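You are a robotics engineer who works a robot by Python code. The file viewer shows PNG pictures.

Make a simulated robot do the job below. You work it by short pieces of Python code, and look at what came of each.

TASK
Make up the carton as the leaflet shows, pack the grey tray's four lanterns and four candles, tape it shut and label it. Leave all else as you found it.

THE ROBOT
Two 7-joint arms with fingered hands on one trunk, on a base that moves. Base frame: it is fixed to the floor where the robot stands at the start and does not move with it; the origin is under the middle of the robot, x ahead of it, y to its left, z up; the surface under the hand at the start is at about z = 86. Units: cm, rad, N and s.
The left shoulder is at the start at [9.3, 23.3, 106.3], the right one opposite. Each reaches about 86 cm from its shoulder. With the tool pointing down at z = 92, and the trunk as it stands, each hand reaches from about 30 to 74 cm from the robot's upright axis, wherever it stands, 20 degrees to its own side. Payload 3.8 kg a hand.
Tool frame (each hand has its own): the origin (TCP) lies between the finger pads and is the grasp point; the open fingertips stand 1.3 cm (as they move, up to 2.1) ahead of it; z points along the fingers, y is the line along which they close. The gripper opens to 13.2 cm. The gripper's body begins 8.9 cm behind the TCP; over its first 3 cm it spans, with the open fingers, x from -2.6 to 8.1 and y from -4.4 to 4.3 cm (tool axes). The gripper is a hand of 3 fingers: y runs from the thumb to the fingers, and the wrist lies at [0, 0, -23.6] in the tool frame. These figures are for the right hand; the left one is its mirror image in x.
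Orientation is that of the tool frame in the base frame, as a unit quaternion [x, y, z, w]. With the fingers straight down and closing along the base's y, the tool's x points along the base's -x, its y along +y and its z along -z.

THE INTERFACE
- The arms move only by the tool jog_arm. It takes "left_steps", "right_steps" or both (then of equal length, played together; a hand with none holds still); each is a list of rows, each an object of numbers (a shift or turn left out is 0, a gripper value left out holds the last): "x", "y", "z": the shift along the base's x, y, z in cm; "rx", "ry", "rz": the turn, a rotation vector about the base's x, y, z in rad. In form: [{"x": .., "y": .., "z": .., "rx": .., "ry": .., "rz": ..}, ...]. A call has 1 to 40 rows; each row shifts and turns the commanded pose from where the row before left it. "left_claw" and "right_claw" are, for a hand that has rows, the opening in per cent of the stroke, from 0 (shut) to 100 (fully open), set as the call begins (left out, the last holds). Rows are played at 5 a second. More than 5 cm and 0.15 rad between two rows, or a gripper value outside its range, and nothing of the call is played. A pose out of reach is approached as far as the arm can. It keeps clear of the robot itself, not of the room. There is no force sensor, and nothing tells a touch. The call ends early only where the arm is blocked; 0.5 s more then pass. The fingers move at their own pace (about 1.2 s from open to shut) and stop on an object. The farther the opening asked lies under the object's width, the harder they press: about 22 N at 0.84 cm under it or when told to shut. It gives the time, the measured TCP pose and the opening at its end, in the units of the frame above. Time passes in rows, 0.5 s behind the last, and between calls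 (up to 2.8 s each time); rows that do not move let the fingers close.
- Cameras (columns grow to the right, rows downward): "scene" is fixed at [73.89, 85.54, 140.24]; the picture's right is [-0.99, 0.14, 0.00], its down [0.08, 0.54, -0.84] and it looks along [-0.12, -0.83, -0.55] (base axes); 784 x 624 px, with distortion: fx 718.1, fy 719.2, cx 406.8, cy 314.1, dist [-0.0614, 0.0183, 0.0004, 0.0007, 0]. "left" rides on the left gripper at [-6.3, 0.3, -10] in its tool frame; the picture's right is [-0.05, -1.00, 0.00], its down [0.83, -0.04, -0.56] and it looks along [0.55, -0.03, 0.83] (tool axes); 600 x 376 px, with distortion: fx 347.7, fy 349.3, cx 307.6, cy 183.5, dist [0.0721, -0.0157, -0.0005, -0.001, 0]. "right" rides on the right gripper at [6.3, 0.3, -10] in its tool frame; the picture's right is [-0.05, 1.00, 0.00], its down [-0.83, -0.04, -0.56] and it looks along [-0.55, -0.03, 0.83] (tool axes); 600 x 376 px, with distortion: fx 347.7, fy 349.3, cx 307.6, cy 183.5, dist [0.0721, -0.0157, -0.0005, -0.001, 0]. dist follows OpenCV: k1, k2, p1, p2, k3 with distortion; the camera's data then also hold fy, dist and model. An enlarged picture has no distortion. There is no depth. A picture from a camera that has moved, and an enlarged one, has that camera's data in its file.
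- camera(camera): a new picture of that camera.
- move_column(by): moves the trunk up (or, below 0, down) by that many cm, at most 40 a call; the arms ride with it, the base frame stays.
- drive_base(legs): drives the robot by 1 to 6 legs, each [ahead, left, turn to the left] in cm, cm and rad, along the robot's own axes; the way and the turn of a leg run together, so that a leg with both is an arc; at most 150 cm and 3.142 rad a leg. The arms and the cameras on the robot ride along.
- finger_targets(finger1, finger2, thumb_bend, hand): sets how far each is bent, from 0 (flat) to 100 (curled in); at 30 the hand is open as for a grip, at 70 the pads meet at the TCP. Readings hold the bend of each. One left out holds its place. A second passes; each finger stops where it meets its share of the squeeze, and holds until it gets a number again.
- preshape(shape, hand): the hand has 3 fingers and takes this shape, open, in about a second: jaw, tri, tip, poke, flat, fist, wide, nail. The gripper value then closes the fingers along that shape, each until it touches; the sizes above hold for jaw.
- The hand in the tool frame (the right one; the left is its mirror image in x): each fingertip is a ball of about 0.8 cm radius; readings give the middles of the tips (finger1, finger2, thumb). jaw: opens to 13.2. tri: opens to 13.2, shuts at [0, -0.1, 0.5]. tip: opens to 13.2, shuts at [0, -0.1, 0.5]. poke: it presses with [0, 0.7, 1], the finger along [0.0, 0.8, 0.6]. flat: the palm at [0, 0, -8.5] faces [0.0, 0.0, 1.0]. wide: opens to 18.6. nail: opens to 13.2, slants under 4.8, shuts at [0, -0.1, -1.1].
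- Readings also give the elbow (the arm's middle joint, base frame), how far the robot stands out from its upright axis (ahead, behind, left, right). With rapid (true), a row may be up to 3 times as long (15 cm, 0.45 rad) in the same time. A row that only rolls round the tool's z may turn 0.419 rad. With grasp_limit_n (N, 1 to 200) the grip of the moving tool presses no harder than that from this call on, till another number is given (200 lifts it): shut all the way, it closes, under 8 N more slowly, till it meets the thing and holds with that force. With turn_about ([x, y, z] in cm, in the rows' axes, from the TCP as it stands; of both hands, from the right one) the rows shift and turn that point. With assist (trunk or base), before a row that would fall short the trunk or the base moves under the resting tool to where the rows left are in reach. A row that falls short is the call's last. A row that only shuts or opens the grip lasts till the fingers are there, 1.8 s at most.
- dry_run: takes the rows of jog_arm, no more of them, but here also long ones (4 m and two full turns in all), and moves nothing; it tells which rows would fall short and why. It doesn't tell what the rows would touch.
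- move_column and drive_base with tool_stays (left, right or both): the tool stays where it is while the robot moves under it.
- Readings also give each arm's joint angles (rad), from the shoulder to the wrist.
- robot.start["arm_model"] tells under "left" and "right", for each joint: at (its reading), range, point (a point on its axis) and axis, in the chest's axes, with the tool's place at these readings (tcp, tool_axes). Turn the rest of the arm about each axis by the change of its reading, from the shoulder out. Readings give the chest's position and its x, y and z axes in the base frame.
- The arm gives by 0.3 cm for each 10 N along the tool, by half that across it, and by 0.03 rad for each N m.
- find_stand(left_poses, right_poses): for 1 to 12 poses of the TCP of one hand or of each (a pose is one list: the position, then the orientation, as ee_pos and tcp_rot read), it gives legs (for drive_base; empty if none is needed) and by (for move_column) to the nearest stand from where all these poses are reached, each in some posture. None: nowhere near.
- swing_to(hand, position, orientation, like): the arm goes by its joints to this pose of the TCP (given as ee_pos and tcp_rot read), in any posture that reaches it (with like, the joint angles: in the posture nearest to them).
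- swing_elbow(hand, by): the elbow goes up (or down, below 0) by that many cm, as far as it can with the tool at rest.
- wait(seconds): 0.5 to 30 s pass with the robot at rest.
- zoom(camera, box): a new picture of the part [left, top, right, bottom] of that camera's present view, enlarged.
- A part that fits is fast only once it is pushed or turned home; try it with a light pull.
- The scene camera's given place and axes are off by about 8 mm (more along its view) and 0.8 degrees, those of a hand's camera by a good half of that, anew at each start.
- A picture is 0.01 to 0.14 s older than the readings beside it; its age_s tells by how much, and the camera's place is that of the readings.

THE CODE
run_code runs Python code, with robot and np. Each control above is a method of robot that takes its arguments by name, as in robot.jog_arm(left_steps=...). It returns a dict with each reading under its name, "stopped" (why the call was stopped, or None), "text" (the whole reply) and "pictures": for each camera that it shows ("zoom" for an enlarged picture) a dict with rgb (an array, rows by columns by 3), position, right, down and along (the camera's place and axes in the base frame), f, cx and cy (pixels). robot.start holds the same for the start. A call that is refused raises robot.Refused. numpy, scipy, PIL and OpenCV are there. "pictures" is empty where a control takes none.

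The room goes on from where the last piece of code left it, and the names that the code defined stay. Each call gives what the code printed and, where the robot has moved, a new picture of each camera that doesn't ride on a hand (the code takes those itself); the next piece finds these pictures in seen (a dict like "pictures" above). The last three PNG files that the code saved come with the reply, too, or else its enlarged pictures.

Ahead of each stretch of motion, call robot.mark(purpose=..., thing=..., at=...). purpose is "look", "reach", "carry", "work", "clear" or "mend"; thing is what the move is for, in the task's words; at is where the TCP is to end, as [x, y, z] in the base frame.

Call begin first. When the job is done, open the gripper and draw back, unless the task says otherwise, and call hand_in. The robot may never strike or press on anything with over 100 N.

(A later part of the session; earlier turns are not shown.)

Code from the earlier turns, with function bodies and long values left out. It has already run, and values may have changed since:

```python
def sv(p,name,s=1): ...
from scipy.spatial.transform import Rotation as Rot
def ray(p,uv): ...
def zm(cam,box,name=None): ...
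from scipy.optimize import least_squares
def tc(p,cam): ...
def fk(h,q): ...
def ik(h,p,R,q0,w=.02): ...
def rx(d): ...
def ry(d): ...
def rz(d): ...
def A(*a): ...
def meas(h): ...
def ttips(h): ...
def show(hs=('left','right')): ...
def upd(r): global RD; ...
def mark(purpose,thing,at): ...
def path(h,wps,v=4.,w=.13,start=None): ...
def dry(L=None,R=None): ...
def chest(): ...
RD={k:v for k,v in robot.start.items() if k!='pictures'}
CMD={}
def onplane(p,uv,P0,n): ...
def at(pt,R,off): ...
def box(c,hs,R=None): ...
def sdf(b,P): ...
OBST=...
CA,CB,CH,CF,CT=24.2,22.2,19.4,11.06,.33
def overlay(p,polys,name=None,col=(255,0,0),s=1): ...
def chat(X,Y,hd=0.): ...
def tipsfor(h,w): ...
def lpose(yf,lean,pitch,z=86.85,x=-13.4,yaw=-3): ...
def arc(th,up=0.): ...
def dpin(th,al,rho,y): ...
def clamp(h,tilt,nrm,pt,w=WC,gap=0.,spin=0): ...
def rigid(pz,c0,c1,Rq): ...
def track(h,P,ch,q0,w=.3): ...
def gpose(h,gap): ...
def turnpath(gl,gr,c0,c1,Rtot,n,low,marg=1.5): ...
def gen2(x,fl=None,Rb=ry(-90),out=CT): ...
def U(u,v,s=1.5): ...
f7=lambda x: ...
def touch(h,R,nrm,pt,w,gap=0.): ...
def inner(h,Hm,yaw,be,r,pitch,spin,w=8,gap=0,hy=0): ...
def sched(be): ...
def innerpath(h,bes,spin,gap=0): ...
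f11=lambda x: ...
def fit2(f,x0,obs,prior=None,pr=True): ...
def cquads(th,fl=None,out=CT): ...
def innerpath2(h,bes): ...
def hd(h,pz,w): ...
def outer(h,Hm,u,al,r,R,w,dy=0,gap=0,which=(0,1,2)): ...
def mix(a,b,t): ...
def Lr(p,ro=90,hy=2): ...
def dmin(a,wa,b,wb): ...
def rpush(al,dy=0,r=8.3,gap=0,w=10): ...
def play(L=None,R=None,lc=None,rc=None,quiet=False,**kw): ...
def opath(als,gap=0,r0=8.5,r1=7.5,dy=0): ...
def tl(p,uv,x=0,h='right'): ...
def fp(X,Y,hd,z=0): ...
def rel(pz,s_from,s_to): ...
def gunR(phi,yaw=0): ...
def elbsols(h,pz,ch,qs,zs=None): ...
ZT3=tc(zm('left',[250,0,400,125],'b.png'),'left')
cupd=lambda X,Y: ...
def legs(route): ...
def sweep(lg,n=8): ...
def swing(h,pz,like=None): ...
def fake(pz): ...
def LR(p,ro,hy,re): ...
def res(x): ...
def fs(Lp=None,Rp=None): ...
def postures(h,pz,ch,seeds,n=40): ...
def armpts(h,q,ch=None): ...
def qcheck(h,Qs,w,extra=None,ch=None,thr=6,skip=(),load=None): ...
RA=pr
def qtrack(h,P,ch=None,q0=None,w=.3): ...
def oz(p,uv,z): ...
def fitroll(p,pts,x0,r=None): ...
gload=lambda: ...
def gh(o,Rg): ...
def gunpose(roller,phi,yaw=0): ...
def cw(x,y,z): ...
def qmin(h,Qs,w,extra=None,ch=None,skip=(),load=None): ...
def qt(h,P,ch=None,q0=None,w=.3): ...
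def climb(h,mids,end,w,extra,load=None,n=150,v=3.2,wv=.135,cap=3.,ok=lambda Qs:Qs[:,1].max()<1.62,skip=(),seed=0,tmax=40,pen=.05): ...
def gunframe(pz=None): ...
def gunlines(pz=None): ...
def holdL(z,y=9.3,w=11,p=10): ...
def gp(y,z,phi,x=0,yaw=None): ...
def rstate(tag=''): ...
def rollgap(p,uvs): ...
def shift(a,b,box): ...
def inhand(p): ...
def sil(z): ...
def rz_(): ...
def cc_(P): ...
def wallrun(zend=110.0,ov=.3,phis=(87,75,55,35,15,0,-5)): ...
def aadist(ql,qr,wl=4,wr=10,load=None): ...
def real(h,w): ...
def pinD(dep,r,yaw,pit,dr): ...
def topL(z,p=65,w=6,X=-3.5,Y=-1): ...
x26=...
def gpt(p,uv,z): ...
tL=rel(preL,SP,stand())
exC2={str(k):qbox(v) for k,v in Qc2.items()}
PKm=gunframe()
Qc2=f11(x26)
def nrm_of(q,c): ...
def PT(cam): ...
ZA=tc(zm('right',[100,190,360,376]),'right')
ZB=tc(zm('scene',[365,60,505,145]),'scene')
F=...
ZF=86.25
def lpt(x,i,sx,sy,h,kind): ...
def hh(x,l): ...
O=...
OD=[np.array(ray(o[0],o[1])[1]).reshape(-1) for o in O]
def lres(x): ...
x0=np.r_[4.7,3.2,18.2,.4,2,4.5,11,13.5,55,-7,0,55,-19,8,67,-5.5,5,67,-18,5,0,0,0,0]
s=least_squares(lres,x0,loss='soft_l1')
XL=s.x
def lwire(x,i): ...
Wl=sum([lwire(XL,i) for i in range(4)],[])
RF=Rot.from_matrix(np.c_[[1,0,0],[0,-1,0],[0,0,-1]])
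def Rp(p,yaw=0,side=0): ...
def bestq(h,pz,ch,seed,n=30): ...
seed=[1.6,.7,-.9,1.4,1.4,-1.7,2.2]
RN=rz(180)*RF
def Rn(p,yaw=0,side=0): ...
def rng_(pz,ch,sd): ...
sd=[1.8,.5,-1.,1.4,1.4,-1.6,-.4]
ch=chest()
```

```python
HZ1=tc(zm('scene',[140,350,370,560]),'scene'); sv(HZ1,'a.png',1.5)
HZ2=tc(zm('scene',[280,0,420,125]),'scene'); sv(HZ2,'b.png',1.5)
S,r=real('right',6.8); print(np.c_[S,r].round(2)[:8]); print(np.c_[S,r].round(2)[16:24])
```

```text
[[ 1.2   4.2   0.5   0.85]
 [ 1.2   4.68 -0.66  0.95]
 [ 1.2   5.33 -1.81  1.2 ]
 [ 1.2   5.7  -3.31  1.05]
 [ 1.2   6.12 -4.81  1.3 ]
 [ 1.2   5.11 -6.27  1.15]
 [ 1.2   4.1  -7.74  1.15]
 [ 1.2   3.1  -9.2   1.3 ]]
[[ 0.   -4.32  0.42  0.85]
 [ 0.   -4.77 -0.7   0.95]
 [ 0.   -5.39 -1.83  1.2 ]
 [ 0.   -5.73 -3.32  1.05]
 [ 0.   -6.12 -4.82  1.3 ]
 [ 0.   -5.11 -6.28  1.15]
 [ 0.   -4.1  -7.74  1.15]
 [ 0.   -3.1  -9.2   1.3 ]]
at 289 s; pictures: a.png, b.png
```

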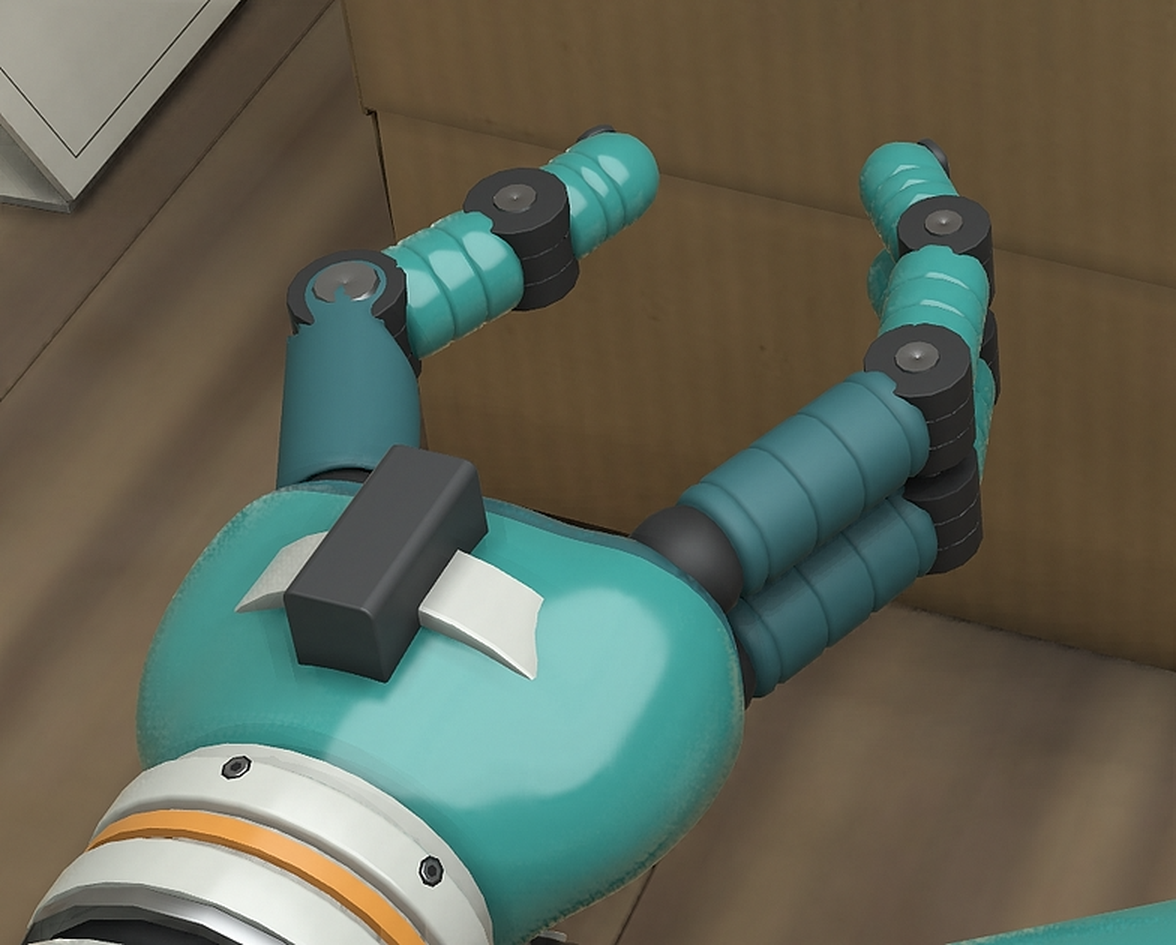

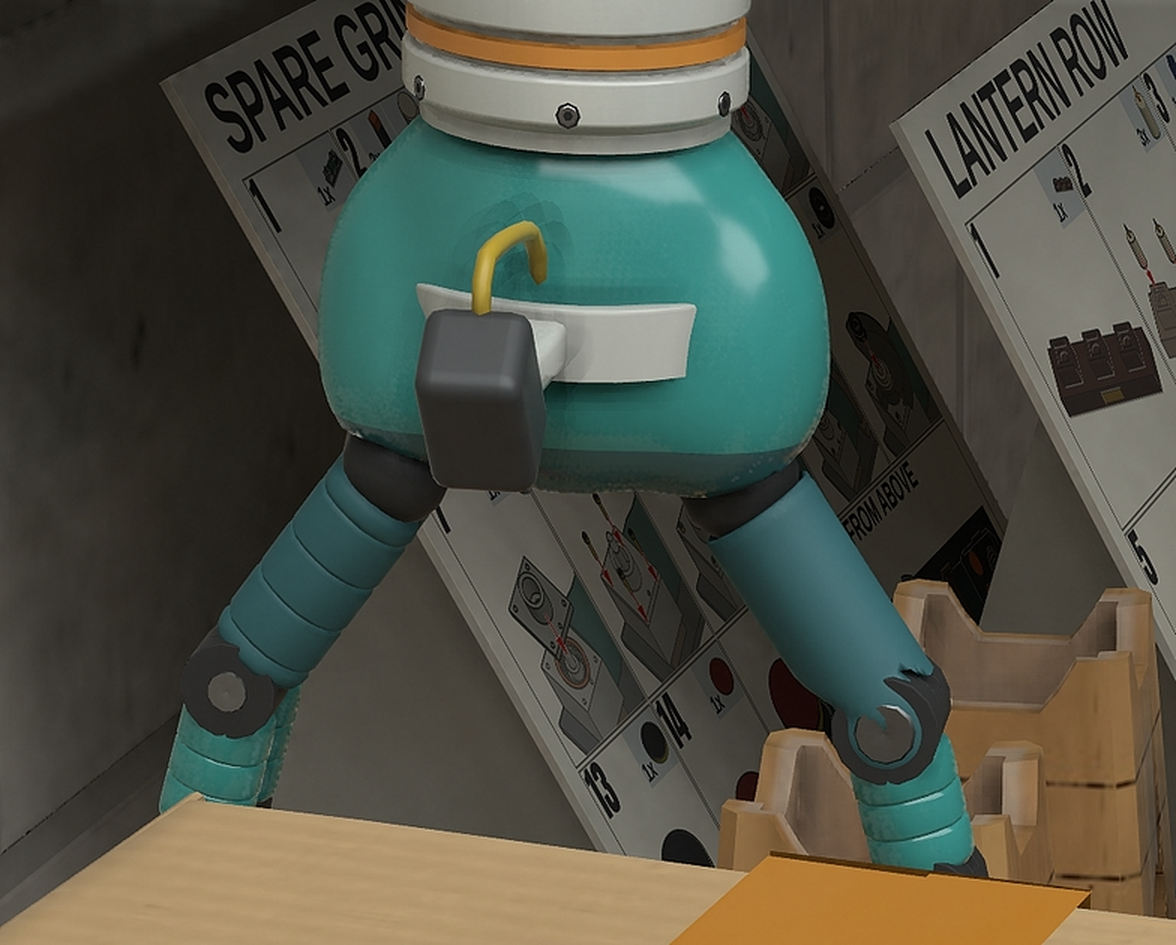

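```python
def intool(p,uv,h,x):
    P,R=meas(h); X=np.array(onplane(p,uv,P+R.apply([x,0,0]),R.apply([1,0,0]))).reshape(3); return R.inv().apply(X-P).round(2)
for nm,uv,x in (('th knuckle',(343,283),1.1),('th knuckle outer',(287,300),1.05),('th distal',(514,198),.9),('th distal outer',(466,198),.9),('th tip',(618,170),0),('f knuckle',(917,357),2.1),('f knuckle outer',(971,372),2.05),('f distal',(943,222),2.0),('f distal outer',(991,228),2.),('f tip',(898,175),1.2),('box front',(440,453),3.9),('box back',(330,605),3.9)):
    print('L',nm,intool(HZ1,U(*uv),'left',x))
for nm,uv,x in (('f knuckle',(227,692),2.1),('f outer',(181,690),2.05),('th knuckle',(884,733),1.1),('th outer',(938,735),1.05),('f base',(398,470),1.2),('th base',(742,490),0),('cam l',(417,385),8),('cam r',(535,390),8),('cam low',(488,490),7.0)):
    print('R',nm,intool(HZ2,U(*uv),'right',x))
print(ttips('left'),ttips('right'))
```

```text
L th knuckle [ 1.1  -5.31 -4.86]
L th knuckle outer [ 1.05 -6.04 -5.47]
L th distal [ 0.9  -3.71 -1.78]
L th distal outer [ 0.9  -4.52 -2.03]
L th tip [-0.   -2.86  0.42]
L f knuckle [ 2.1   5.2  -4.73]
L f knuckle outer [ 2.05  6.14 -4.76]
L f distal [ 2.    4.35 -1.38]
L f distal outer [ 2.    5.19 -1.29]
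L f tip [1.2  2.74 0.45]
L box front [  3.9    0.01 -10.47]
L box back [  3.9   -0.01 -13.59]
R f knuckle [ 2.1   6.24 -4.9 ]
R f outer [ 2.05  7.11 -4.85]
R th knuckle [ 1.1  -5.75 -4.93]
R th outer [ 1.05 -6.74 -4.97]
R f base [ 1.2   3.22 -8.9 ]
R th base [ 0.   -2.85 -8.75]
R cam l [  8.     1.51 -12.2 ]
R cam r [  8.    -0.47 -12.29]
R cam low [  7.     0.5  -10.32]
[[ 52.81  66.99 101.98]
 [ 52.78  66.99 104.36]
 [ 58.51  66.82 103.33]] [[ 74.51  16.36 106.78]
 [ 74.97  14.03 106.82]
 [ 60.86  13.14 106.27]]
at 289 s; pictures: none, as the robot has not moved
```

```python
def rng2(pz,ch,sd,n=16):
    c,Rc=ch; g=np.random.default_rng(1); o=[]
    for i in range(n):
        q0=np.array(sd)+g.normal(size=7)*[.4,.3,.5,.1,.4,.2,.4]; q,e=ik('right',Rc.T@(pz[0]-c),Rc.T@pz[1].as_matrix(),q0,w=.05)
        if e<.05: o.append(((c+Rc@fk('right',q)[2][3])[2],q))
    if not o: return 'none'
    o.sort(key=lambda t:t[0]); return '%d elb %.0f..%.0f q %s'%(len(o),o[0][0],o[-1][0],o[len(o)//2][1].round(1))
for st in ((12.67,29.86,-.01),(9,22,0)):
    ch=chat(*st); print('stand',st)
    for nm,pz in (('NL',(A(55.2,-9.8,101),Rp(18,1))),('NL up',(A(52,-3,112),Rp(22,20))),('NR',(A(56.3,-22.2,101),Rp(18,11))),('FL',(A(67.6,-7.9,101),Rp(32,5))),('FR',(A(67.8,-20.8,101),Rp(32,9))),('cand',(A(45,-8,91),Rn(0))),('cand4',(A(46,-28,91),Rn(0)))):
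        print('  ',nm,rng2(pz,ch,[1.1,1.,-.7,1.7,1.3,-1.5,-1.2 if 'cand' in nm else 2]))
    for Yc in (44,37):
        for nm,pz in (('over',(A(54,Yc-12,133),Rp(25,80))),('over2',(A(57,Yc+3,133),Rp(32,90))),('right far',(A(59,Yc-4,101),Rp(18,90,0))),('left far hi',(A(59,Yc+6,120),Rp(32,90))),('left near',(A(49,Yc+6,101),Rp(32,90))),('cand far',(A(59,Yc-5.5,91.5),Rn(0))),('cand far hi',(A(56,Yc-5.5,120),Rn(5)))):
            print('  ',Yc,nm,rng2(pz,ch,[1.9,.5,-1.1,1.4,1.5,-1.5,-.4 if 'cand' in nm else 1.3]))
```

```text
stand (12.67, 29.86, -0.01)
   NL 16 elb 115..128 q [ 0.9  1.7 -0.7  2.1  1.6 -1.3  2.2]
   NL up 16 elb 121..130 q [ 1.1  1.8 -0.5  2.2  1.8 -1.4  2. ]
   NR 16 elb 113..128 q [ 0.8  1.8 -0.8  1.7  1.8 -1.1  1.5]
   FL 16 elb 109..124 q [ 0.9  1.4 -0.6  1.8  1.3 -1.2  2.1]
   FR 16 elb 109..124 q [ 0.8  1.5 -0.5  1.5  1.5 -1.1  1.6]
   cand 16 elb 115..126 q [ 0.8  1.7 -0.8  2.2  1.6 -1.3 -0.8]
   cand4 16 elb 112..127 q [ 0.7  1.8 -1.   1.7  1.8 -1.2 -1.5]
   44 over 16 elb 134..141 q [ 2.1  0.8 -1.   1.3  2.1 -1.7  1.4]
   44 over2 16 elb 134..138 q [ 2.2  0.3 -0.9  0.7  2.  -1.6  1.1]
   44 right far 16 elb 114..126 q [ 1.7  0.4 -1.2  1.4  1.7 -1.4  1.3]
   44 left far hi 16 elb 124..132 q [ 2.   0.3 -1.   1.   1.8 -1.4  1.2]
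   44 left near 16 elb 110..125 q [ 1.6  0.3 -1.1  1.7  1.5 -1.1  1.6]
   44 cand far 16 elb 112..123 q [ 1.7  0.2 -1.4  1.2  1.6 -1.5 -0.3]
   44 cand far hi 16 elb 132..139 q [ 2.2  0.4 -1.3  1.1  1.9 -1.8 -0.3]
   37 over 16 elb 134..141 q [ 2.1  0.9 -1.   1.4  2.1 -1.7  1.4]
   37 over2 16 elb 132..138 q [ 2.1  0.5 -0.9  1.   2.  -1.6  1.2]
   37 right far 16 elb 114..127 q [ 1.6  0.6 -1.2  1.6  1.7 -1.4  1.2]
   37 left far hi 16 elb 123..132 q [ 1.9  0.5 -0.9  1.2  1.9 -1.4  1.2]
   37 left near 16 elb 110..126 q [ 1.5  0.5 -1.1  1.9  1.5 -1.2  1.6]
   37 cand far 16 elb 112..124 q [ 1.6  0.5 -1.4  1.4  1.6 -1.4 -0.3]
   37 cand far hi 16 elb 132..140 q [ 2.1  0.6 -1.3  1.4  2.  -1.7 -0.3]
stand (9, 22, 0)
   NL 16 elb 114..125 q [ 1.   1.4 -0.7  2.   1.4 -1.5  2.4]
   NL up 16 elb 120..129 q [ 1.3  1.4 -0.6  2.1  1.6 -1.6  2.3]
   NR 16 elb 114..127 q [ 0.8  1.6 -0.6  1.8  1.6 -1.3  1.8]
   FL 16 elb 108..121 q [ 1.1  1.2 -0.7  1.8  1.1 -1.3  2.2]
   FR 16 elb 109..123 q [ 1.   1.4 -0.6  1.5  1.4 -1.2  1.8]
   cand 16 elb 111..123 q [ 0.9  1.4 -0.8  2.2  1.5 -1.5 -0.6]
   cand4 16 elb 114..126 q [ 0.7  1.7 -0.8  1.8  1.7 -1.3 -1.3]
   44 over 16 elb 135..140 q [ 2.2  0.5 -1.   1.   2.  -1.7  1.3]
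   44 over2 none
   44 right far 16 elb 116..124 q [ 1.8  0.1 -1.2  0.9  1.7 -1.4  1.1]
   44 left far hi none
   44 left near 16 elb 112..123 q [ 1.7  0.1 -1.2  1.2  1.6 -1.1  1.4]
   44 cand far 16 elb 117..118 q [ 1.8 -0.2 -1.3  0.3  1.6 -1.5 -0.7]
   44 cand far hi none
   37 over 16 elb 134..140 q [ 2.1  0.7 -1.   1.1  2.  -1.7  1.3]
   37 over2 none
   37 right far 16 elb 115..125 q [ 1.7  0.4 -1.2  1.2  1.7 -1.4  1.1]
   37 left far hi 16 elb 126..131 q [ 2.   0.2 -1.   0.7  1.9 -1.4  1. ]
   37 left near 16 elb 110..124 q [ 1.6  0.3 -1.1  1.5  1.5 -1.1  1.5]
   37 cand far 16 elb 113..121 q [ 1.7  0.2 -1.4  0.9  1.6 -1.5 -0.5]
   37 cand far hi 16 elb 131..137 q [ 2.2  0.3 -1.3  0.9  1.9 -1.8 -0.5]
at 289 s; pictures: none, as the robot has not moved
```

```python
nC=nrm_of(Qc2['C'],x26[:3]); nC[2]=0; nC/=np.linalg.norm(nC); yawN=np.degrees(np.arctan2(-nC[0],nC[1])); print(nC,yawN)
c0=A(56.1,48.4,101.3); HWD=CA/2+CT
WCL=11.5
def cl_pose(h,gap,pitch=0):
    # in the frame of the carton at the start; pitch rolls about the line thumb - finger that ends up on top
    if h=='right': R=rz(yawN)*Rot.from_matrix(np.c_[[0,0,1],[1,0,0],[0,1,0]]); n=-nC
    else: R=rz(yawN)*Rot.from_matrix(np.c_[[0,0,-1],[1,0,0],[0,-1,0]]).inv().inv() if False else rz(yawN+1.9)*tL[1]*Rot.identity(); n=nC
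    if h=='left':
        R=rz(yawN)*Rot.from_matrix(np.c_[[0,0,1],[-1,0,0],[0,-1,0]])
    tp=np.array(tipsfor(h,WCL)); m=(tp[0]+tp[1])/2; v=R.apply(m-tp[2]); ax=np.cross(v,n); ax/=np.linalg.norm(ax)
    R=Rot.from_rotvec(-ax*np.arcsin(v@n/np.linalg.norm(v)))*R
    pz=at(c0+n*(HWD+.8+gap),R,(m+tp[2])/2)
    if pitch:
        W_=pz[0]+R.apply(tp); f=W_[:2][np.argmin(W_[:2,2])]; a=f-W_[2]; a/=np.linalg.norm(a)
        Rq=Rot.from_rotvec(a*np.radians(pitch))
        if Rq.apply(n)[2]>0: Rq=Rq.inv()
        pz=(f+Rq.apply(pz[0]-f),Rq*R)
    return pz
for h in('left','right'):
    pz=cl_pose(h,0); print(h,pz[0].round(2),((pz[0]+pz[1].apply(tipsfor(h,WCL))-c0)@nC).round(2),np.degrees((pz[1]*CMD[h][1].inv()).magnitude()))
pz=cl_pose('right',0,20); print(pz[0],((pz[0]+pz[1].apply(tipsfor('right',WCL))-c0)@nC).round(2),pz[1].apply([0,0,1]))
low=np.concatenate(list(Qc2.values()))-c0
Rend=Rot.from_rotvec(-nC*np.pi)
ax_fix=rz(1.0)*Rend*(rx(x26[4])*ry(x26[5])).inv()
ZLAND=85.9-ax_fix.apply(low)[:,2].min(); print('land z',ZLAND)
c1=A(54,35,ZLAND)
def turn_states(n=26):
    out=[]; corr=(ax_fix*Rend.inv()).as_rotvec()
    ts=np.linspace(0,1,n+1)[1:]; ss=ts*ts*(3-2*ts)*.3+.7*ts
    for s in ss:
        Rq=Rot.from_rotvec(corr*s)*Rot.from_rotvec(-nC*np.pi*s)
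        u=np.clip((s-.4)/.6,0,1); u=u*u*(3-2*u); c=c0+(c1-c0)*A(np.clip((s-.75)/.25,0,1),u,0)
        c[2]=85.9+1.8-Rq.apply(low)[:,2].min(); out.append([c,Rq,20*np.clip((s-.6)/.35,0,1)])
    z=np.array([o[0][2] for o in out]); k=int(z.argmax())
    # smooth upper envelope
    from scipy.spatial import ConvexHull
    pts=np.c_[np.arange(n),z]; env=z.copy()
    for i in range(n):
        for j in range(i+1,n): env[i:j+1]=np.maximum(env[i:j+1],np.linspace(z[i],z[j],j-i+1))
    for o,e in zip(out,env): o[0][2]=e
    return out
TS=[[c0+A(0,0,1.0),Rot.identity(),0],[c0+A(0,0,2.5),Rot.identity(),0]]+turn_states()
TS+=[[c1+A(0,0,.8),ax_fix,20],[c1+A(0,0,.1),ax_fix,20]]
def turnrows(gap,TS=TS): return ([rigid(cl_pose('left',gap),c0,c,Rq) for c,Rq,p in TS],[rigid(cl_pose('right',gap,p),c0,c,Rq) for c,Rq,p in TS])
LT_,RT__=turnrows(-.4)
print([round(c[2],1) for c,_,_ in TS])
OB2=dict(OBST); del OB2['lanterns']
LANT={nm:box(A(XL[8+3*i],XL[9+3*i],94.85),A(3.9,3.9,8.6),rz(XL[10+3*i])) for i,nm in enumerate(('NL','NR','FL','FR'))}
print(LANT['NL'],OBST['printer'])
```

```text
[0.04 1.   0.  ] -2.195698991767887
left [ 56.57  62.08 101.3 ] [13.23 13.23 13.23] 0.17312168153025886
right [ 55.63  34.72 101.3 ] [-13.23 -13.23 -13.23] 90.69633395748413
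[ 55.61  34.54 101.11] [-14.05 -13.23 -13.23] [0.07 0.94 0.34]
land z 100.9691047579339
[np.float64(102.3), np.float64(103.8), np.float64(104.1), np.float64(105.1), np.float64(106.2), np.float64(107.2), np.float64(108.2), np.float64(109.2), np.float64(110.1), np.float64(110.6), np.float64(110.7), np.float64(110.4), np.float64(110.1), np.float64(109.7), np.float64(109.3), np.float64(109.0), np.float64(108.6), np.float64(108.3), np.float64(107.9), np.float64(107.5), np.float64(107.2), np.float64(106.8), np.float64(106.5), np.float64(106.0), np.float64(105.4), np.float64(104.6), np.float64(103.7), np.float64(102.8), np.float64(101.8), np.float64(101.1)]
(array([55.22, -9.76, 94.85]), array([3.9, 3.9, 8.6]), Rotation.from_matrix(array([[ 1.  , -0.02,  0.  ],
                            [ 0.02,  1.  ,  0.  ],
                            [ 0.  ,  0.  ,  1.  ]]))) (array([56.9 ,  6.92, 89.8 ]), array([5.8, 6.2, 3.9]), Rotation.from_matrix(array([[ 0.99,  0.15,  0.  ],
                            [-0.15,  0.99, -0.  ],
                            [-0.  ,  0.  ,  1.  ]])))
at 289 s; pictures: none, as the robot has not moved
```

```python
del OBST['lanterns']; OBST.update(LANT)
def gunobs(o,Rg): return {'gunroll':box(o,A(5.4,5.4,2.8),Rg),'gunhandle':box(o+Rg.apply([-2.8,13,-.2]),A(1.7,7.8,1.7),Rg),'gunroller':box(o+Rg.apply([-4.8,-8.5,0]),A(2.5,3.6,2.7),Rg)}
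OBST.update(gunobs(*PKm))
preR=cl_pose('right',1.5); preL=cl_pose('left',1.5)
mid=(A(61,23,105),mix(CMD['right'][1],preR[1],.6))
PR=path('right',[mid,cl_pose('right',4),preR])
PL=path('left',[preL]); PL=[CMD['left']]*(len(PR)-len(PL)-1)+PL+[preL]
Qr=qtrack('right',PR); qcheck('right',Qr,11.5,exC2)
Ql=qtrack('left',PL); qcheck('left',Ql,11.5,exC2)
Qr2=qtrack('right',RT__,q0=Qr[-1]); qcheck('right',Qr2,11.5)
Ql2=qtrack('left',LT_,q0=Ql[-1]); qcheck('left',Ql2,11.5)
print(np.array(Qr2)[::4].round(2)); print(np.array(Ql2)[::4].round(2))
# carton against room and arms
def surf(Q,n=7):
    u=np.linspace(0,1,n); return np.concatenate([np.array([q[0]+(q[1]-q[0])*a+(q[3]-q[0])*b for a in u for b in u]) for q in Q.values()])
SP0=surf(Qc2)-c0; worst={}
for i,(c,Rq,p) in enumerate(TS):
    X=c+Rq.apply(SP0)
    for k,b in OBST.items():
        d=sdf(b,X).min()
        if k not in worst or d<worst[k][0]: worst[k]=(round(float(d),1),i)
    for h,Qs in(('left',Ql2),('right',Qr2)):
        Xa,ra=armpts(h,Qs[i]); d=(np.linalg.norm(X[:,None]-Xa,axis=2)-ra).min()
        if h not in worst or d<worst[h][0]: worst[h]=(round(float(d),1),i)
    if 'minX' not in worst or X[:,0].min()<worst['minX'][0]: worst['minX']=(round(X[:,0].min(),1),i)
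print({k:v for k,v in worst.items() if v[0]<6 or k=='minX'})
dry(PL,PR)
print(max(np.degrees((b[1]*a[1].inv()).magnitude()) for a,b in zip(RT__,RT__[1:])),max(np.linalg.norm(b[0]-a[0]) for a,b in zip(RT__,RT__[1:])))
```

```text
right ik 0.00 q [ 0.59  0.5  -0.44  1.77  1.96 -0.89  0.44] elb z 93.5 120.8 end [31.01 -7.13 93.49]
{'table': (4.3, 13, 8), 'printer': (1.6, 13, 14), 'label': (0.6, 13, 13), 'tray': (3.2, 13, 9), 'candles': (1.2, 12, 11), 'shelf': (1.6, 0, 10), 'NL': (1.1, 10, 12), 'A': (4.2, 13, 17), 'An': (5.3, 13, 25), 'B': (1.4, 13, 25), 'Bn': (2.7, 13, 25), 'D': (4.9, 13, 33)}
left ik 0.00 q [ 0.8   1.26 -0.94  1.02 -0.06  1.71 -0.35] elb z 111.5 112.6 end [ 30.18  81.35 111.5 ]
{'A': (4.8, 12, 33), 'C': (1.2, 13, 25), 'Cn': (3.0, 12, 17), 'D': (4.1, 13, 17), 'Dn': (5.4, 13, 17)}
right ik 0.00 q [ 0.56  0.58 -0.09  1.88  1.77 -1.44 -2.41] elb z 93.8 96.6 end [ 30.12 -10.35  94.78]
{'table': (3.7, 16, 7), 'printer': (2.4, 0, 13), 'label': (1.3, 0, 13), 'tray': (3.2, 0, 9), 'candles': (1.4, 20, 9), 'NL': (0.3, 29, 14)}
left ik 0.00 q [ 0.4   0.88 -0.18  1.59 -0.68  1.33 -2.99] elb z 98.8 114.5 end [25.33 77.3  98.79]
{}
[[ 0.62  0.48 -0.47  1.77  1.93 -0.86  0.49]
 [ 0.67  0.49 -0.43  1.83  1.87 -0.87  0.34]
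 [ 0.72  0.48 -0.37  1.87  1.82 -0.9   0.  ]
 [ 0.71  0.43 -0.33  1.86  1.79 -0.95 -0.52]
 [ 0.64  0.43 -0.24  1.85  1.82 -1.06 -1.13]
 [ 0.68  0.49 -0.14  1.74  1.93 -1.34 -1.73]
 [ 0.67  0.58 -0.09  1.8   1.88 -1.47 -2.11]
 [ 0.57  0.58 -0.08  1.88  1.77 -1.44 -2.39]]
[[ 0.8   1.29 -0.94  1.13 -0.05  1.63 -0.34]
 [ 0.79  1.35 -0.85  1.2  -0.05  1.61 -0.54]
 [ 0.76  1.38 -0.71  1.25 -0.07  1.59 -0.9 ]
 [ 0.69  1.34 -0.58  1.26 -0.14  1.58 -1.37]
 [ 0.61  1.26 -0.45  1.35 -0.25  1.49 -1.87]
 [ 0.55  1.14 -0.34  1.5  -0.4   1.35 -2.31]
 [ 0.47  1.01 -0.25  1.61 -0.55  1.28 -2.69]
 [ 0.41  0.9  -0.19  1.61 -0.67  1.31 -2.98]]
{'table': (0.1, 29), 'gunroll': (4.4, 29), 'gunhandle': (0.8, 15), 'minX': (np.float64(36.4), 1)}
every row is in reach
left fingertips at the last pose, as now bent (base frame): [[73.6, 38.5, 100.1], [73.6, 38.5, 102.5], [78.9, 36.2, 101.3]]
right fingertips at the last pose, as now bent (base frame): [[70.4, 7.5, 102.6], [70.5, 7.5, 100.2], [57.6, 13.3, 101.4]]
8.079870385827714 1.5
at 289 s; pictures: scene
```

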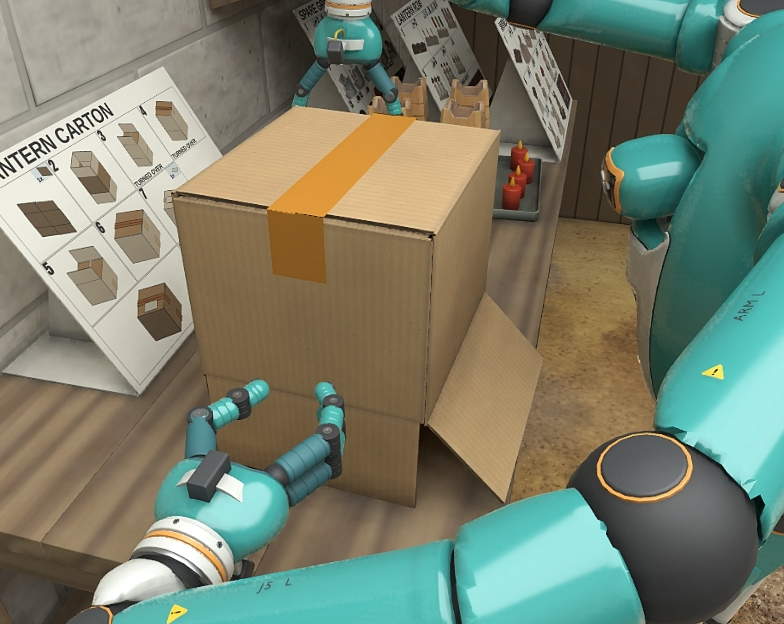

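```python
def cl_pose(h,gap,pitch=0):
    # pitch>0: wrist up at the start; pitch<0: wrist up after the half turn. Balls roll on the wall.
    if h=='right': R=rz(yawN)*Rot.from_matrix(np.c_[[0,0,1],[1,0,0],[0,1,0]]); n=-nC
    else: R=rz(yawN)*Rot.from_matrix(np.c_[[0,0,1],[-1,0,0],[0,-1,0]]); n=nC
    tp=np.array(tipsfor(h,WCL)); m=(tp[0]+tp[1])/2; v=R.apply(m-tp[2]); ax=np.cross(v,n); ax/=np.linalg.norm(ax)
    R=Rot.from_rotvec(-ax*np.arcsin(v@n/np.linalg.norm(v)))*R
    pz=at(c0+n*(HWD+.8+gap),R,(m+tp[2])/2)
    if pitch:
        sg=np.sign(pitch); W_=pz[0]+R.apply(tp); f=W_[:2][np.argmax(sg*W_[:2,2])]; a=f-W_[2]; a/=np.linalg.norm(a)
        rv=a*np.radians(abs(pitch))
        if sg*Rot.from_rotvec(rv).apply(n)[2]<0: rv=-rv
        Rq=Rot.from_rotvec(rv); pz=(f+Rq.apply(pz[0]-f)+.8*np.cross(rv,n),Rq*R)
    return pz
def turn_states(n=28,marg=2.2):
    out=[]; corr=(ax_fix*Rend.inv()).as_rotvec()
    ts=np.linspace(0,1,n+1)[1:]; ss=ts*ts*(3-2*ts)*.3+.7*ts
    for s in ss:
        Rq=Rot.from_rotvec(corr*s)*Rot.from_rotvec(-nC*np.pi*s)
        u=np.clip((s-.48)/.52,0,1); u=u*u*(3-2*u); c=c0+(c1-c0)*A(np.clip((s-.75)/.25,0,1),u,0)
        c[2]=85.9+marg-Rq.apply(low)[:,2].min(); out.append([c,Rq,s])
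    z=np.array([o[0][2] for o in out]); env=z.copy()
    for i in range(n):
        for j in range(i+1,n): env[i:j+1]=np.maximum(env[i:j+1],np.linspace(z[i],z[j],j-i+1))
    for o,e in zip(out,env): o[0][2]=e
    return out
PR0_,PR1_,PL1_=24,-27,-22
pR=lambda s:np.interp(s,[0,.08,.92,1],[PR0_,PR0_,PR1_,PR1_]); pL=lambda s:np.interp(s,[0,.45,.92,1],[0,0,PL1_,PL1_])
TS=[[c0+A(0,0,1.0),Rot.identity(),0],[c0+A(0,0,2.6),Rot.identity(),0]]+turn_states()+[[c1+A(0,0,1.),ax_fix,1],[c1+A(0,0,.15),ax_fix,1]]
def turnrows(gap,TS=TS): return ([rigid(cl_pose('left',gap,pL(s)),c0,c,Rq) for c,Rq,s in TS],[rigid(cl_pose('right',gap,pR(s)),c0,c,Rq) for c,Rq,s in TS])
LT_,RT__=turnrows(-.4)
preR=cl_pose('right',1.5,PR0_); preL=cl_pose('left',1.5)
PR=path('right',[(A(61,23,105),mix(CMD['right'][1],preR[1],.6)),cl_pose('right',4,PR0_),preR])
PL=path('left',[preL]); PL=[CMD['left']]*(len(PR)-len(PL)-1)+PL+[preL]
Qr=qtrack('right',PR); qcheck('right',Qr,11.5,exC2)
Ql=qtrack('left',PL)
def checkturn(qr0,ql0):
    Qr2=qtrack('right',RT__,q0=qr0); qcheck('right',Qr2,11.5)
    Ql2=qtrack('left',LT_,q0=ql0); qcheck('left',Ql2,11.5)
    print(np.array(Qr2)[::6].round(2)); print(np.array(Ql2)[::6].round(2)); worst={}
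    for i,(c,Rq,p) in enumerate(TS):
        X=c+Rq.apply(SP0)
        for k,b in OBST.items():
            d=sdf(b,X).min()
            if k not in worst or d<worst[k][0]: worst[k]=(round(float(d),1),i)
        for h,Qs in(('left',Ql2),('right',Qr2)):
            Xa,ra=armpts(h,Qs[i]); d=(np.linalg.norm(X[:,None]-Xa,axis=2)-ra).min()
            if h not in worst or d<worst[h][0]: worst[h]=(round(float(d),1),i)
    print({k:v for k,v in worst.items() if v[0]<6})
checkturn(Qr[-1],Ql[-1])
for P_ in(LT_,RT__): print(max(np.degrees((b[1]*a[1].inv()).magnitude()) for a,b in zip(P_,P_[1:])),max(np.linalg.norm(b[0]-a[0]) for a,b in zip(P_,P_[1:])))
print(LT_[-1][1].apply([0,0,1]),RT__[-1][1].apply([0,0,1]),preR[1].apply([0,0,1]))
```

```text
right ik 0.00 q [ 0.84  0.72 -0.6   1.93  1.62 -0.92  1.01] elb z 101.5 120.7 end [ 36.73 -11.06 101.51]
{'candles': (4.3, 10, 7), 'shelf': (1.8, 0, 10), 'NL': (4.1, 9, 12), 'A': (4.2, 10, 17), 'B': (1.4, 10, 33), 'Bn': (3.8, 10, 25), 'D': (4.9, 10, 33)}
left ik 0.00 q [ 0.8   1.26 -0.94  1.02 -0.06  1.71 -0.35] elb z 111.5 112.5 end [ 30.17  81.35 111.49]
right ik 0.00 q [ 0.64  0.69 -0.18  1.9   1.77 -1.42 -2.33] elb z 96.2 103.3 end [ 32.08 -12.52  97.94]
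{'table': (5.0, 16, 7), 'printer': (5.2, 17, 11), 'label': (4.7, 16, 11), 'tray': (3.7, 17, 7), 'candles': (1.5, 19, 8), 'NL': (0.9, 23, 11)}
left ik 0.00 q [ 0.5   1.12 -0.27  1.78 -0.87  1.21 -2.76] elb z 105.8 114.7 end [ 26.43  81.19 105.83]
{}
[[ 0.89  0.68 -0.62  1.93  1.58 -0.92  1.07]
 [ 0.88  0.72 -0.58  2.08  1.4  -0.79  0.87]
 [ 0.75  0.6  -0.47  1.98  1.73 -0.72 -0.25]
 [ 0.77  0.47 -0.31  1.71  1.98 -1.15 -1.33]
 [ 0.81  0.63 -0.22  1.7   1.96 -1.47 -1.95]
 [ 0.66  0.69 -0.17  1.9   1.78 -1.42 -2.31]]
[[ 0.8   1.29 -0.93  1.13 -0.05  1.63 -0.34]
 [ 0.78  1.37 -0.79  1.23 -0.06  1.59 -0.67]
 [ 0.71  1.35 -0.61  1.26 -0.12  1.58 -1.27]
 [ 0.75  1.2  -0.49  1.2  -0.34  1.68 -1.93]
 [ 0.73  1.16 -0.39  1.53 -0.64  1.45 -2.4 ]
 [ 0.51  1.14 -0.27  1.78 -0.86  1.21 -2.75]]
{'table': (0.2, 31), 'gunroll': (4.4, 31), 'gunhandle': (1.6, 16)}
7.576101487020598 1.5999999999999943
7.763769117617858 1.5999999999999943
[ 0.01 -0.93 -0.37] [-0.04  0.89 -0.46] [ 0.08  0.91 -0.41]
at 289 s; pictures: none, as the robot has not moved
```

```python
dry(PL,PR)
mark('reach','carton',preR[0])
ok=play(PL,PR,lc=WCL/18.6*100,rc=WCL/13.2*100)
for h in('left','right'): print(h,((ttips(h)-c0)@nC).round(2),meas(h)[1].inv().apply(ttips(h)-meas(h)[0]).round(2).tolist())
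pr_=PT('right'); overlay(pr_,[Qc2['B']],'r.png',s=1.5); pl=PT('left'); overlay(pl,[Qc2['C']],'l.png',s=1.5)
```

```text
every row is in reach
left fingertips at the last pose, as now bent (base frame): [[73.6, 38.5, 100.1], [73.6, 38.5, 102.5], [78.9, 36.2, 101.3]]
right fingertips at the last pose, as now bent (base frame): [[70.4, 7.5, 103.0], [70.1, 6.6, 100.8], [57.6, 13.3, 101.8]]
t 292.1 stopped None stand [12.67 29.84 -0.01]
left [ 56.45  63.78 101.46] err [-0.17  0.19  0.16] rerr [ 0.09 -0.16  0.13] w 11.5 q [ 0.8   1.26 -0.93  1.01 -0.07  1.71 -0.35] elb [ 30.03  81.3  111.36]
right [ 55.18  33.05 101.96] err [-0.34  0.04  0.09] rerr [-0.18 -0.27  0.25] w 11.39 q [ 0.85  0.73 -0.62  1.93  1.63 -0.9   1.  ] elb [ 36.5  -11.11 101.93]
left [14.79 14.91 14.98] [[-1.15, 6.46, 0.61], [1.18, 6.6, 0.49], [-0.07, -6.66, 0.37]]
right [-14.55 -15.6  -14.7 ] [[1.19, 6.49, 0.63], [-1.16, 6.61, 0.54], [-0.06, -6.64, 0.49]]
at 292 s; pictures: scene, r.png, l.png
```

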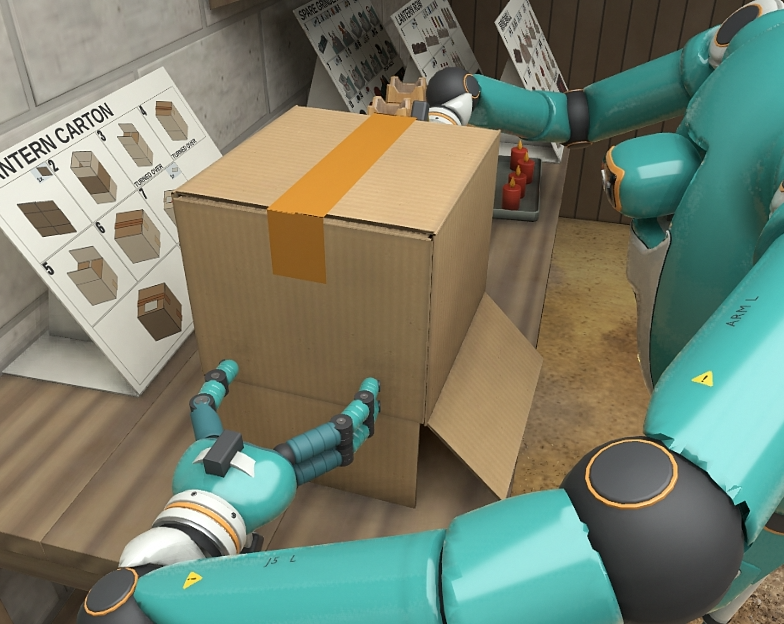

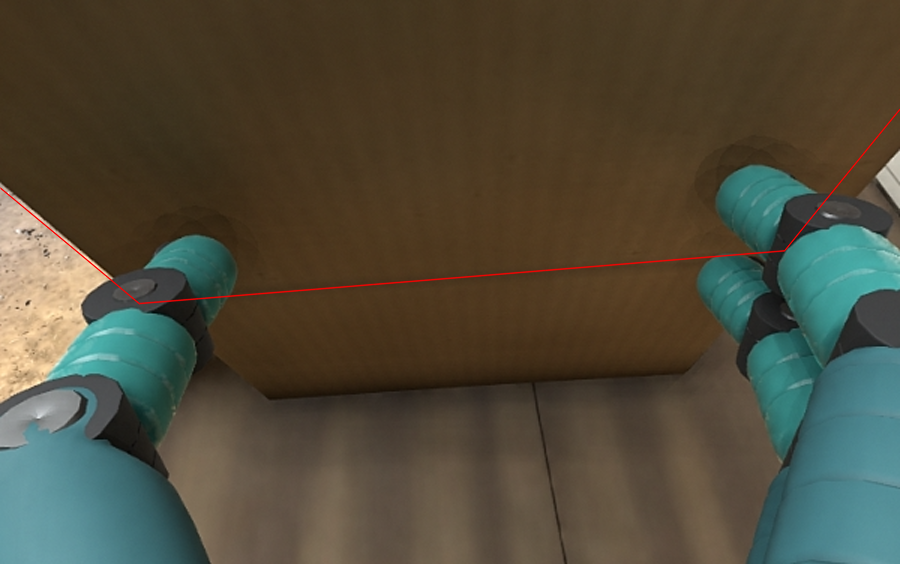

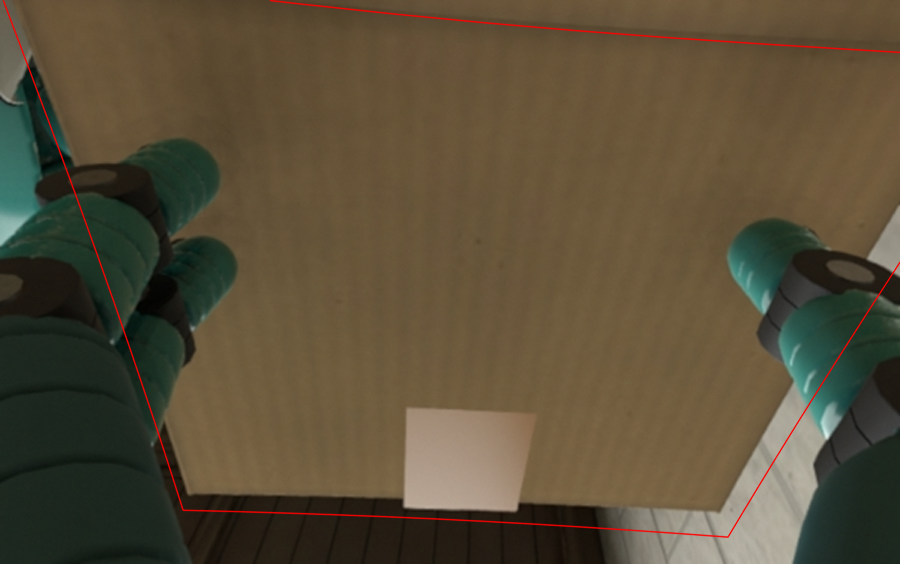

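```python
mark('reach','carton',preR[0])
r=upd(robot.swing_elbow(hand='right',by=9)); show(['right'])
c0=c0+A(0,-.25,0)
LT_,RT__=turnrows(-.4)
checkturn(np.array(RD['right_joint angles']),np.array(RD['left_joint angles']))
CLL=[cl_pose('left',g) for g in(.6,.1,-.2,-.4,-.4)]; CLR=[cl_pose('right',g,PR0_) for g in(.6,.1,-.2,-.4,-.4)]
dry(CLL+LT_,CLR+RT__)
```

```text
t 293.4 stopped None stand [12.66 29.85 -0.01]
right [ 55.18  33.11 101.96] err [-0.33  0.1   0.09] rerr [-0.07 -0.28  0.14] w 11.39 q [ 1.13  0.96 -1.03  1.95  1.92 -0.55  0.9 ] elb [ 38.97 -14.61 111.41]
right ik 0.01 q [ 0.66  0.78 -0.26  1.89  1.84 -1.32 -2.35] elb z 98.6 114.9 end [ 32.07 -14.41  99.88]
{'printer': (5.2, 31, 50), 'label': (5.2, 31, 50), 'tray': (5.4, 17, 7), 'candles': (2.2, 17, 8), 'NL': (0.7, 22, 11)}
left ik 0.00 q [ 0.5   1.11 -0.26  1.77 -0.88  1.22 -2.75] elb z 105.6 114.5 end [ 26.43  81.07 105.6 ]
{}
[[ 1.18  0.93 -1.05  1.94  1.89 -0.53  0.97]
 [ 1.22  1.01 -1.05  2.1   1.55 -0.34  0.95]
 [ 0.86  0.77 -0.66  1.98  1.93 -0.51 -0.35]
 [ 0.81  0.57 -0.42  1.7   2.11 -1.05 -1.39]
 [ 0.84  0.71 -0.31  1.69  2.05 -1.39 -1.99]
 [ 0.68  0.78 -0.26  1.9   1.85 -1.33 -2.34]]
[[ 0.79  1.29 -0.92  1.13 -0.06  1.63 -0.33]
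 [ 0.78  1.36 -0.78  1.23 -0.06  1.6  -0.66]
 [ 0.71  1.35 -0.59  1.26 -0.13  1.58 -1.26]
 [ 0.75  1.2  -0.48  1.2  -0.35  1.69 -1.92]
 [ 0.73  1.16 -0.38  1.53 -0.65  1.45 -2.4 ]
 [ 0.52  1.13 -0.26  1.78 -0.86  1.22 -2.74]]
{'table': (0.2, 31), 'gunroll': (4.4, 31), 'gunhandle': (1.6, 16)}
every row is in reach
left fingertips at the last pose, as now bent (base frame): [[74.3, 21.3, 102.4], [74.7, 22.2, 100.2], [62.2, 26.7, 101.5]]
right fingertips at the last pose, as now bent (base frame): [[51.7, 2.1, 100.9], [52.0, 3.1, 103.0], [64.1, -2.2, 101.6]]
at 293 s; pictures: scene
```

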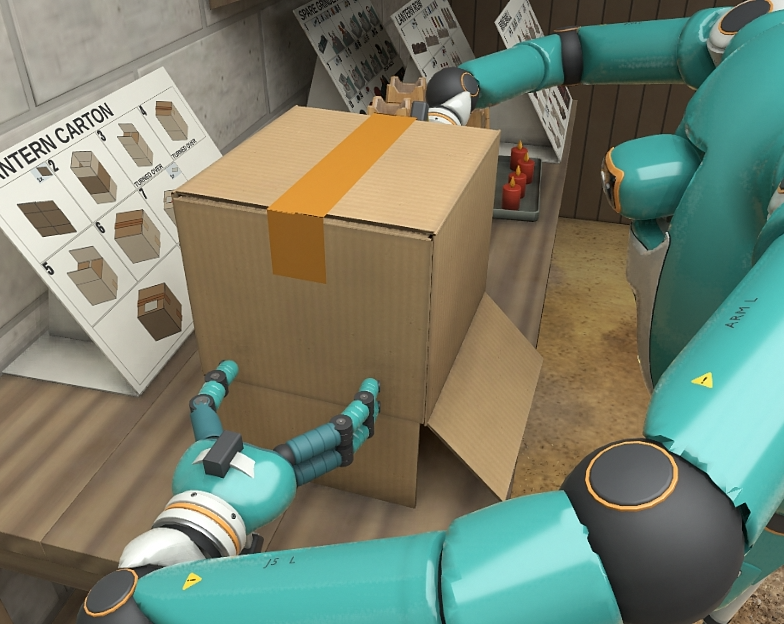

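```python
def mkturn(sa,sb,st,hz,n=28,marg=2.2,p1=-30,extra=3):
    out=[]; corr=(ax_fix*Rend.inv()).as_rotvec()
    ts=np.linspace(0,1,n+1)[1:]; ss=ts*ts*(3-2*ts)*.3+.7*ts; N=n+extra; ss=np.r_[ss,np.ones(extra)]
    for i,s in enumerate(ss):
        Rq=Rot.from_rotvec(corr*s)*Rot.from_rotvec(-nC*np.pi*s); t=(i+1)/N
        u=np.clip((t-st)/(1-st),0,1); u=u*u*(3-2*u); c=c0+(c1-c0)*A(u,u,0)
        c[2]=85.9+marg-Rq.apply(low)[:,2].min()+hz*np.interp(t,[.45,.75,1],[0,1,0]); out.append([c,Rq,s])
    z=np.array([o[0][2] for o in out]); env=z.copy()
    for i in range(N):
        for j in range(i+1,N): env[i:j+1]=np.maximum(env[i:j+1],np.linspace(z[i],z[j],j-i+1))
    for o,e in zip(out,env): o[0][2]=e
    TS=[[c0+A(0,0,1.0),Rot.identity(),0],[c0+A(0,0,2.6),Rot.identity(),0]]+out+[[c1+A(0,0,1.),ax_fix,1],[c1+A(0,0,.15),ax_fix,1]]
    pr=lambda s:np.interp(s,[0,sa,sb,1],[PR0_,PR0_,p1,p1])
    return TS,pr
q0r=np.array(RD['right_joint angles']); c_,Rc_=chest()
for sa,sb,st,hz in ((.08,.92,.48,0),(.08,.92,.62,3),(.4,.95,.62,3),(.55,1,.62,3),(.3,.8,.62,3),(0.01,.5,.62,3),(.4,.95,.7,5)):
    T_,pr=mkturn(sa,sb,st,hz); P=[rigid(cl_pose('right',-.4,pr(s)),c0,c,Rq) for c,Rq,s in T_]
    Qs,e=qt('right',P); el=np.array([c_+Rc_@fk('right',q)[2][3] for q in Qs])
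    print((sa,sb,st,hz),round(e,2),'elb',el[:,2].min().round(1),'min',round(qmin('right',Qs,11.5),1),'|q6|min',np.abs(Qs[:,5]).min().round(2),'dq',np.abs(np.diff(Qs,axis=0)).max().round(2),'rot',round(max(np.degrees((b[1]*a[1].inv()).magnitude()) for a,b in zip(P,P[1:])),1)); qcheck('right',Qs,11.5,thr=4)
```

```text
(0.08, 0.92, 0.48, 0) 0.01 elb 98.6 min 1.9 |q6|min 0.29 dq 0.25 rot 7.8
{'candles': (1.9, 18, 7), 'NL': (1.9, 22, 10)}
(0.08, 0.92, 0.62, 3) 0.01 elb 99.1 min 1.9 |q6|min 0.29 dq 0.25 rot 7.8
{'candles': (1.9, 18, 7), 'NL': (2.8, 23, 9)}
(0.4, 0.95, 0.62, 3) 0.0 elb 108.0 min 3.6 |q6|min 0.01 dq 0.18 rot 8.4
{'shelf': (3.6, 27, 13)}
(0.55, 1, 0.62, 3) 0.0 elb 103.0 min 4.6 |q6|min 0.07 dq 0.16 rot 8.8
{}
(0.3, 0.8, 0.62, 3) 0.0 elb 111.7 min 1.8 |q6|min 0.09 dq 0.2 rot 8.6
{'shelf': (1.8, 24, 11)}
(0.01, 0.5, 0.62, 3) 0.0 elb 97.6 min 1.4 |q6|min 0.45 dq 0.2 rot 8.6
{'printer': (3.9, 13, 10), 'label': (3.5, 13, 10), 'candles': (1.4, 12, 7), 'NL': (2.5, 34, 13)}
(0.4, 0.95, 0.7, 5) 0.0 elb 108.2 min 2.7 |q6|min 0.01 dq 0.18 rot 8.4
{'shelf': (2.7, 27, 12)}
at 293 s; pictures: none, as the robot has not moved
```

```python
TS,pR=mkturn(.08,.92,.62,3)
LT_,RT__=turnrows(-.4,TS)
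mark('work','carton',RT__[-1][0])
e0={h:meas(h)[0]-CMD[h][0] for h in('left','right')}
ok=play(CLL,CLR)
for h in('left','right'): print(h,((ttips(h)-c0)@nC).round(2),(meas(h)[0]-CMD[h][0]-e0[h]).round(2))
```

```text
t 294.8 stopped None stand [12.66 29.85 -0.01]
left [ 56.53  61.98 101.24] err [-0.02  0.55 -0.06] rerr [ 0.09 -0.16  0.35] w 11.5 q [ 0.78  1.27 -0.92  1.1  -0.07  1.64 -0.35] elb [ 29.49  81.62 111.59]
right [ 55.48  34.39 101.91] err [-0.11 -0.28  0.04] rerr [-0.38 -0.21  0.4 ] w 11.53 q [ 1.15  0.93 -1.05  1.93  1.89 -0.54  0.94] elb [ 39.96 -13.95 111.26]
left [13.34 13.35 13.47] [ 0.15  0.31 -0.21]
right [-13.04 -14.   -13.21] [ 0.22 -0.37 -0.05]
at 295 s; pictures: scene
```

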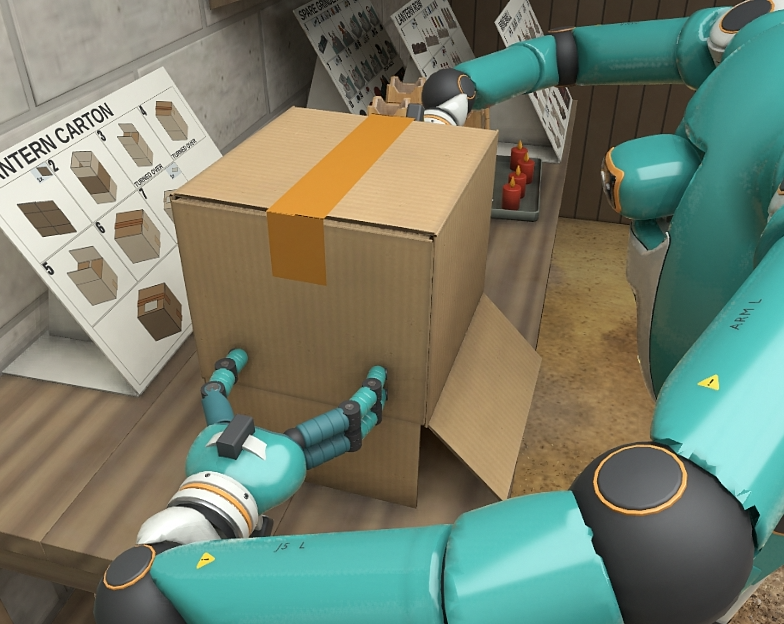

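```python
LT_,RT__=turnrows(-.55,TS)
K=14
ok=play(LT_[:K],RT__[:K])
print(np.linalg.norm(ttips('left')[[0,2]].mean(0)-ttips('right')[[0,2]].mean(0)))
c,Rq,s=TS[K-1]; ps=PT('scene'); overlay(ps,[c+Rq.apply(v-c0+A(0,-.25,0)) for v in Qc2.values()],'s.png',s=1.3)
Qs=qtrack('right',RT__[K:]); qcheck('right',Qs,11.5); Qs=qtrack('left',LT_[K:]); qcheck('left',Qs,11.5)
```

```text
t 298.2 stopped None stand [12.66 29.85 -0.01]
left [ 56.29  61.86 110.62] err [-0.2   0.57 -0.14] rerr [-0.23  0.03  0.28] w 11.48 q [ 0.69  1.33 -0.55  1.25 -0.15  1.59 -1.37] elb [ 27.35  82.9  113.  ]
right [ 55.78  34.72 111.14] err [ 0.13 -0.28  0.19] rerr [-0.06 -0.18 -0.06] w 11.47 q [ 0.82  0.7  -0.58  1.92  2.02 -0.64 -0.6 ] elb [ 36.15 -11.05 101.02]
26.29005167383838
right ik 0.00 q [ 0.71  0.82 -0.32  1.9   1.84 -1.31 -2.32] elb z 99.3 105.2 end [ 32.89 -15.   101.46]
{'tray': (5.8, 2, 7), 'candles': (2.0, 4, 7), 'NL': (2.8, 9, 9)}
left ik 0.00 q [ 0.5   1.1  -0.26  1.77 -0.89  1.22 -2.74] elb z 105.3 112.5 end [ 26.45  80.87 105.31]
{}
at 298 s; pictures: scene, s.png
```

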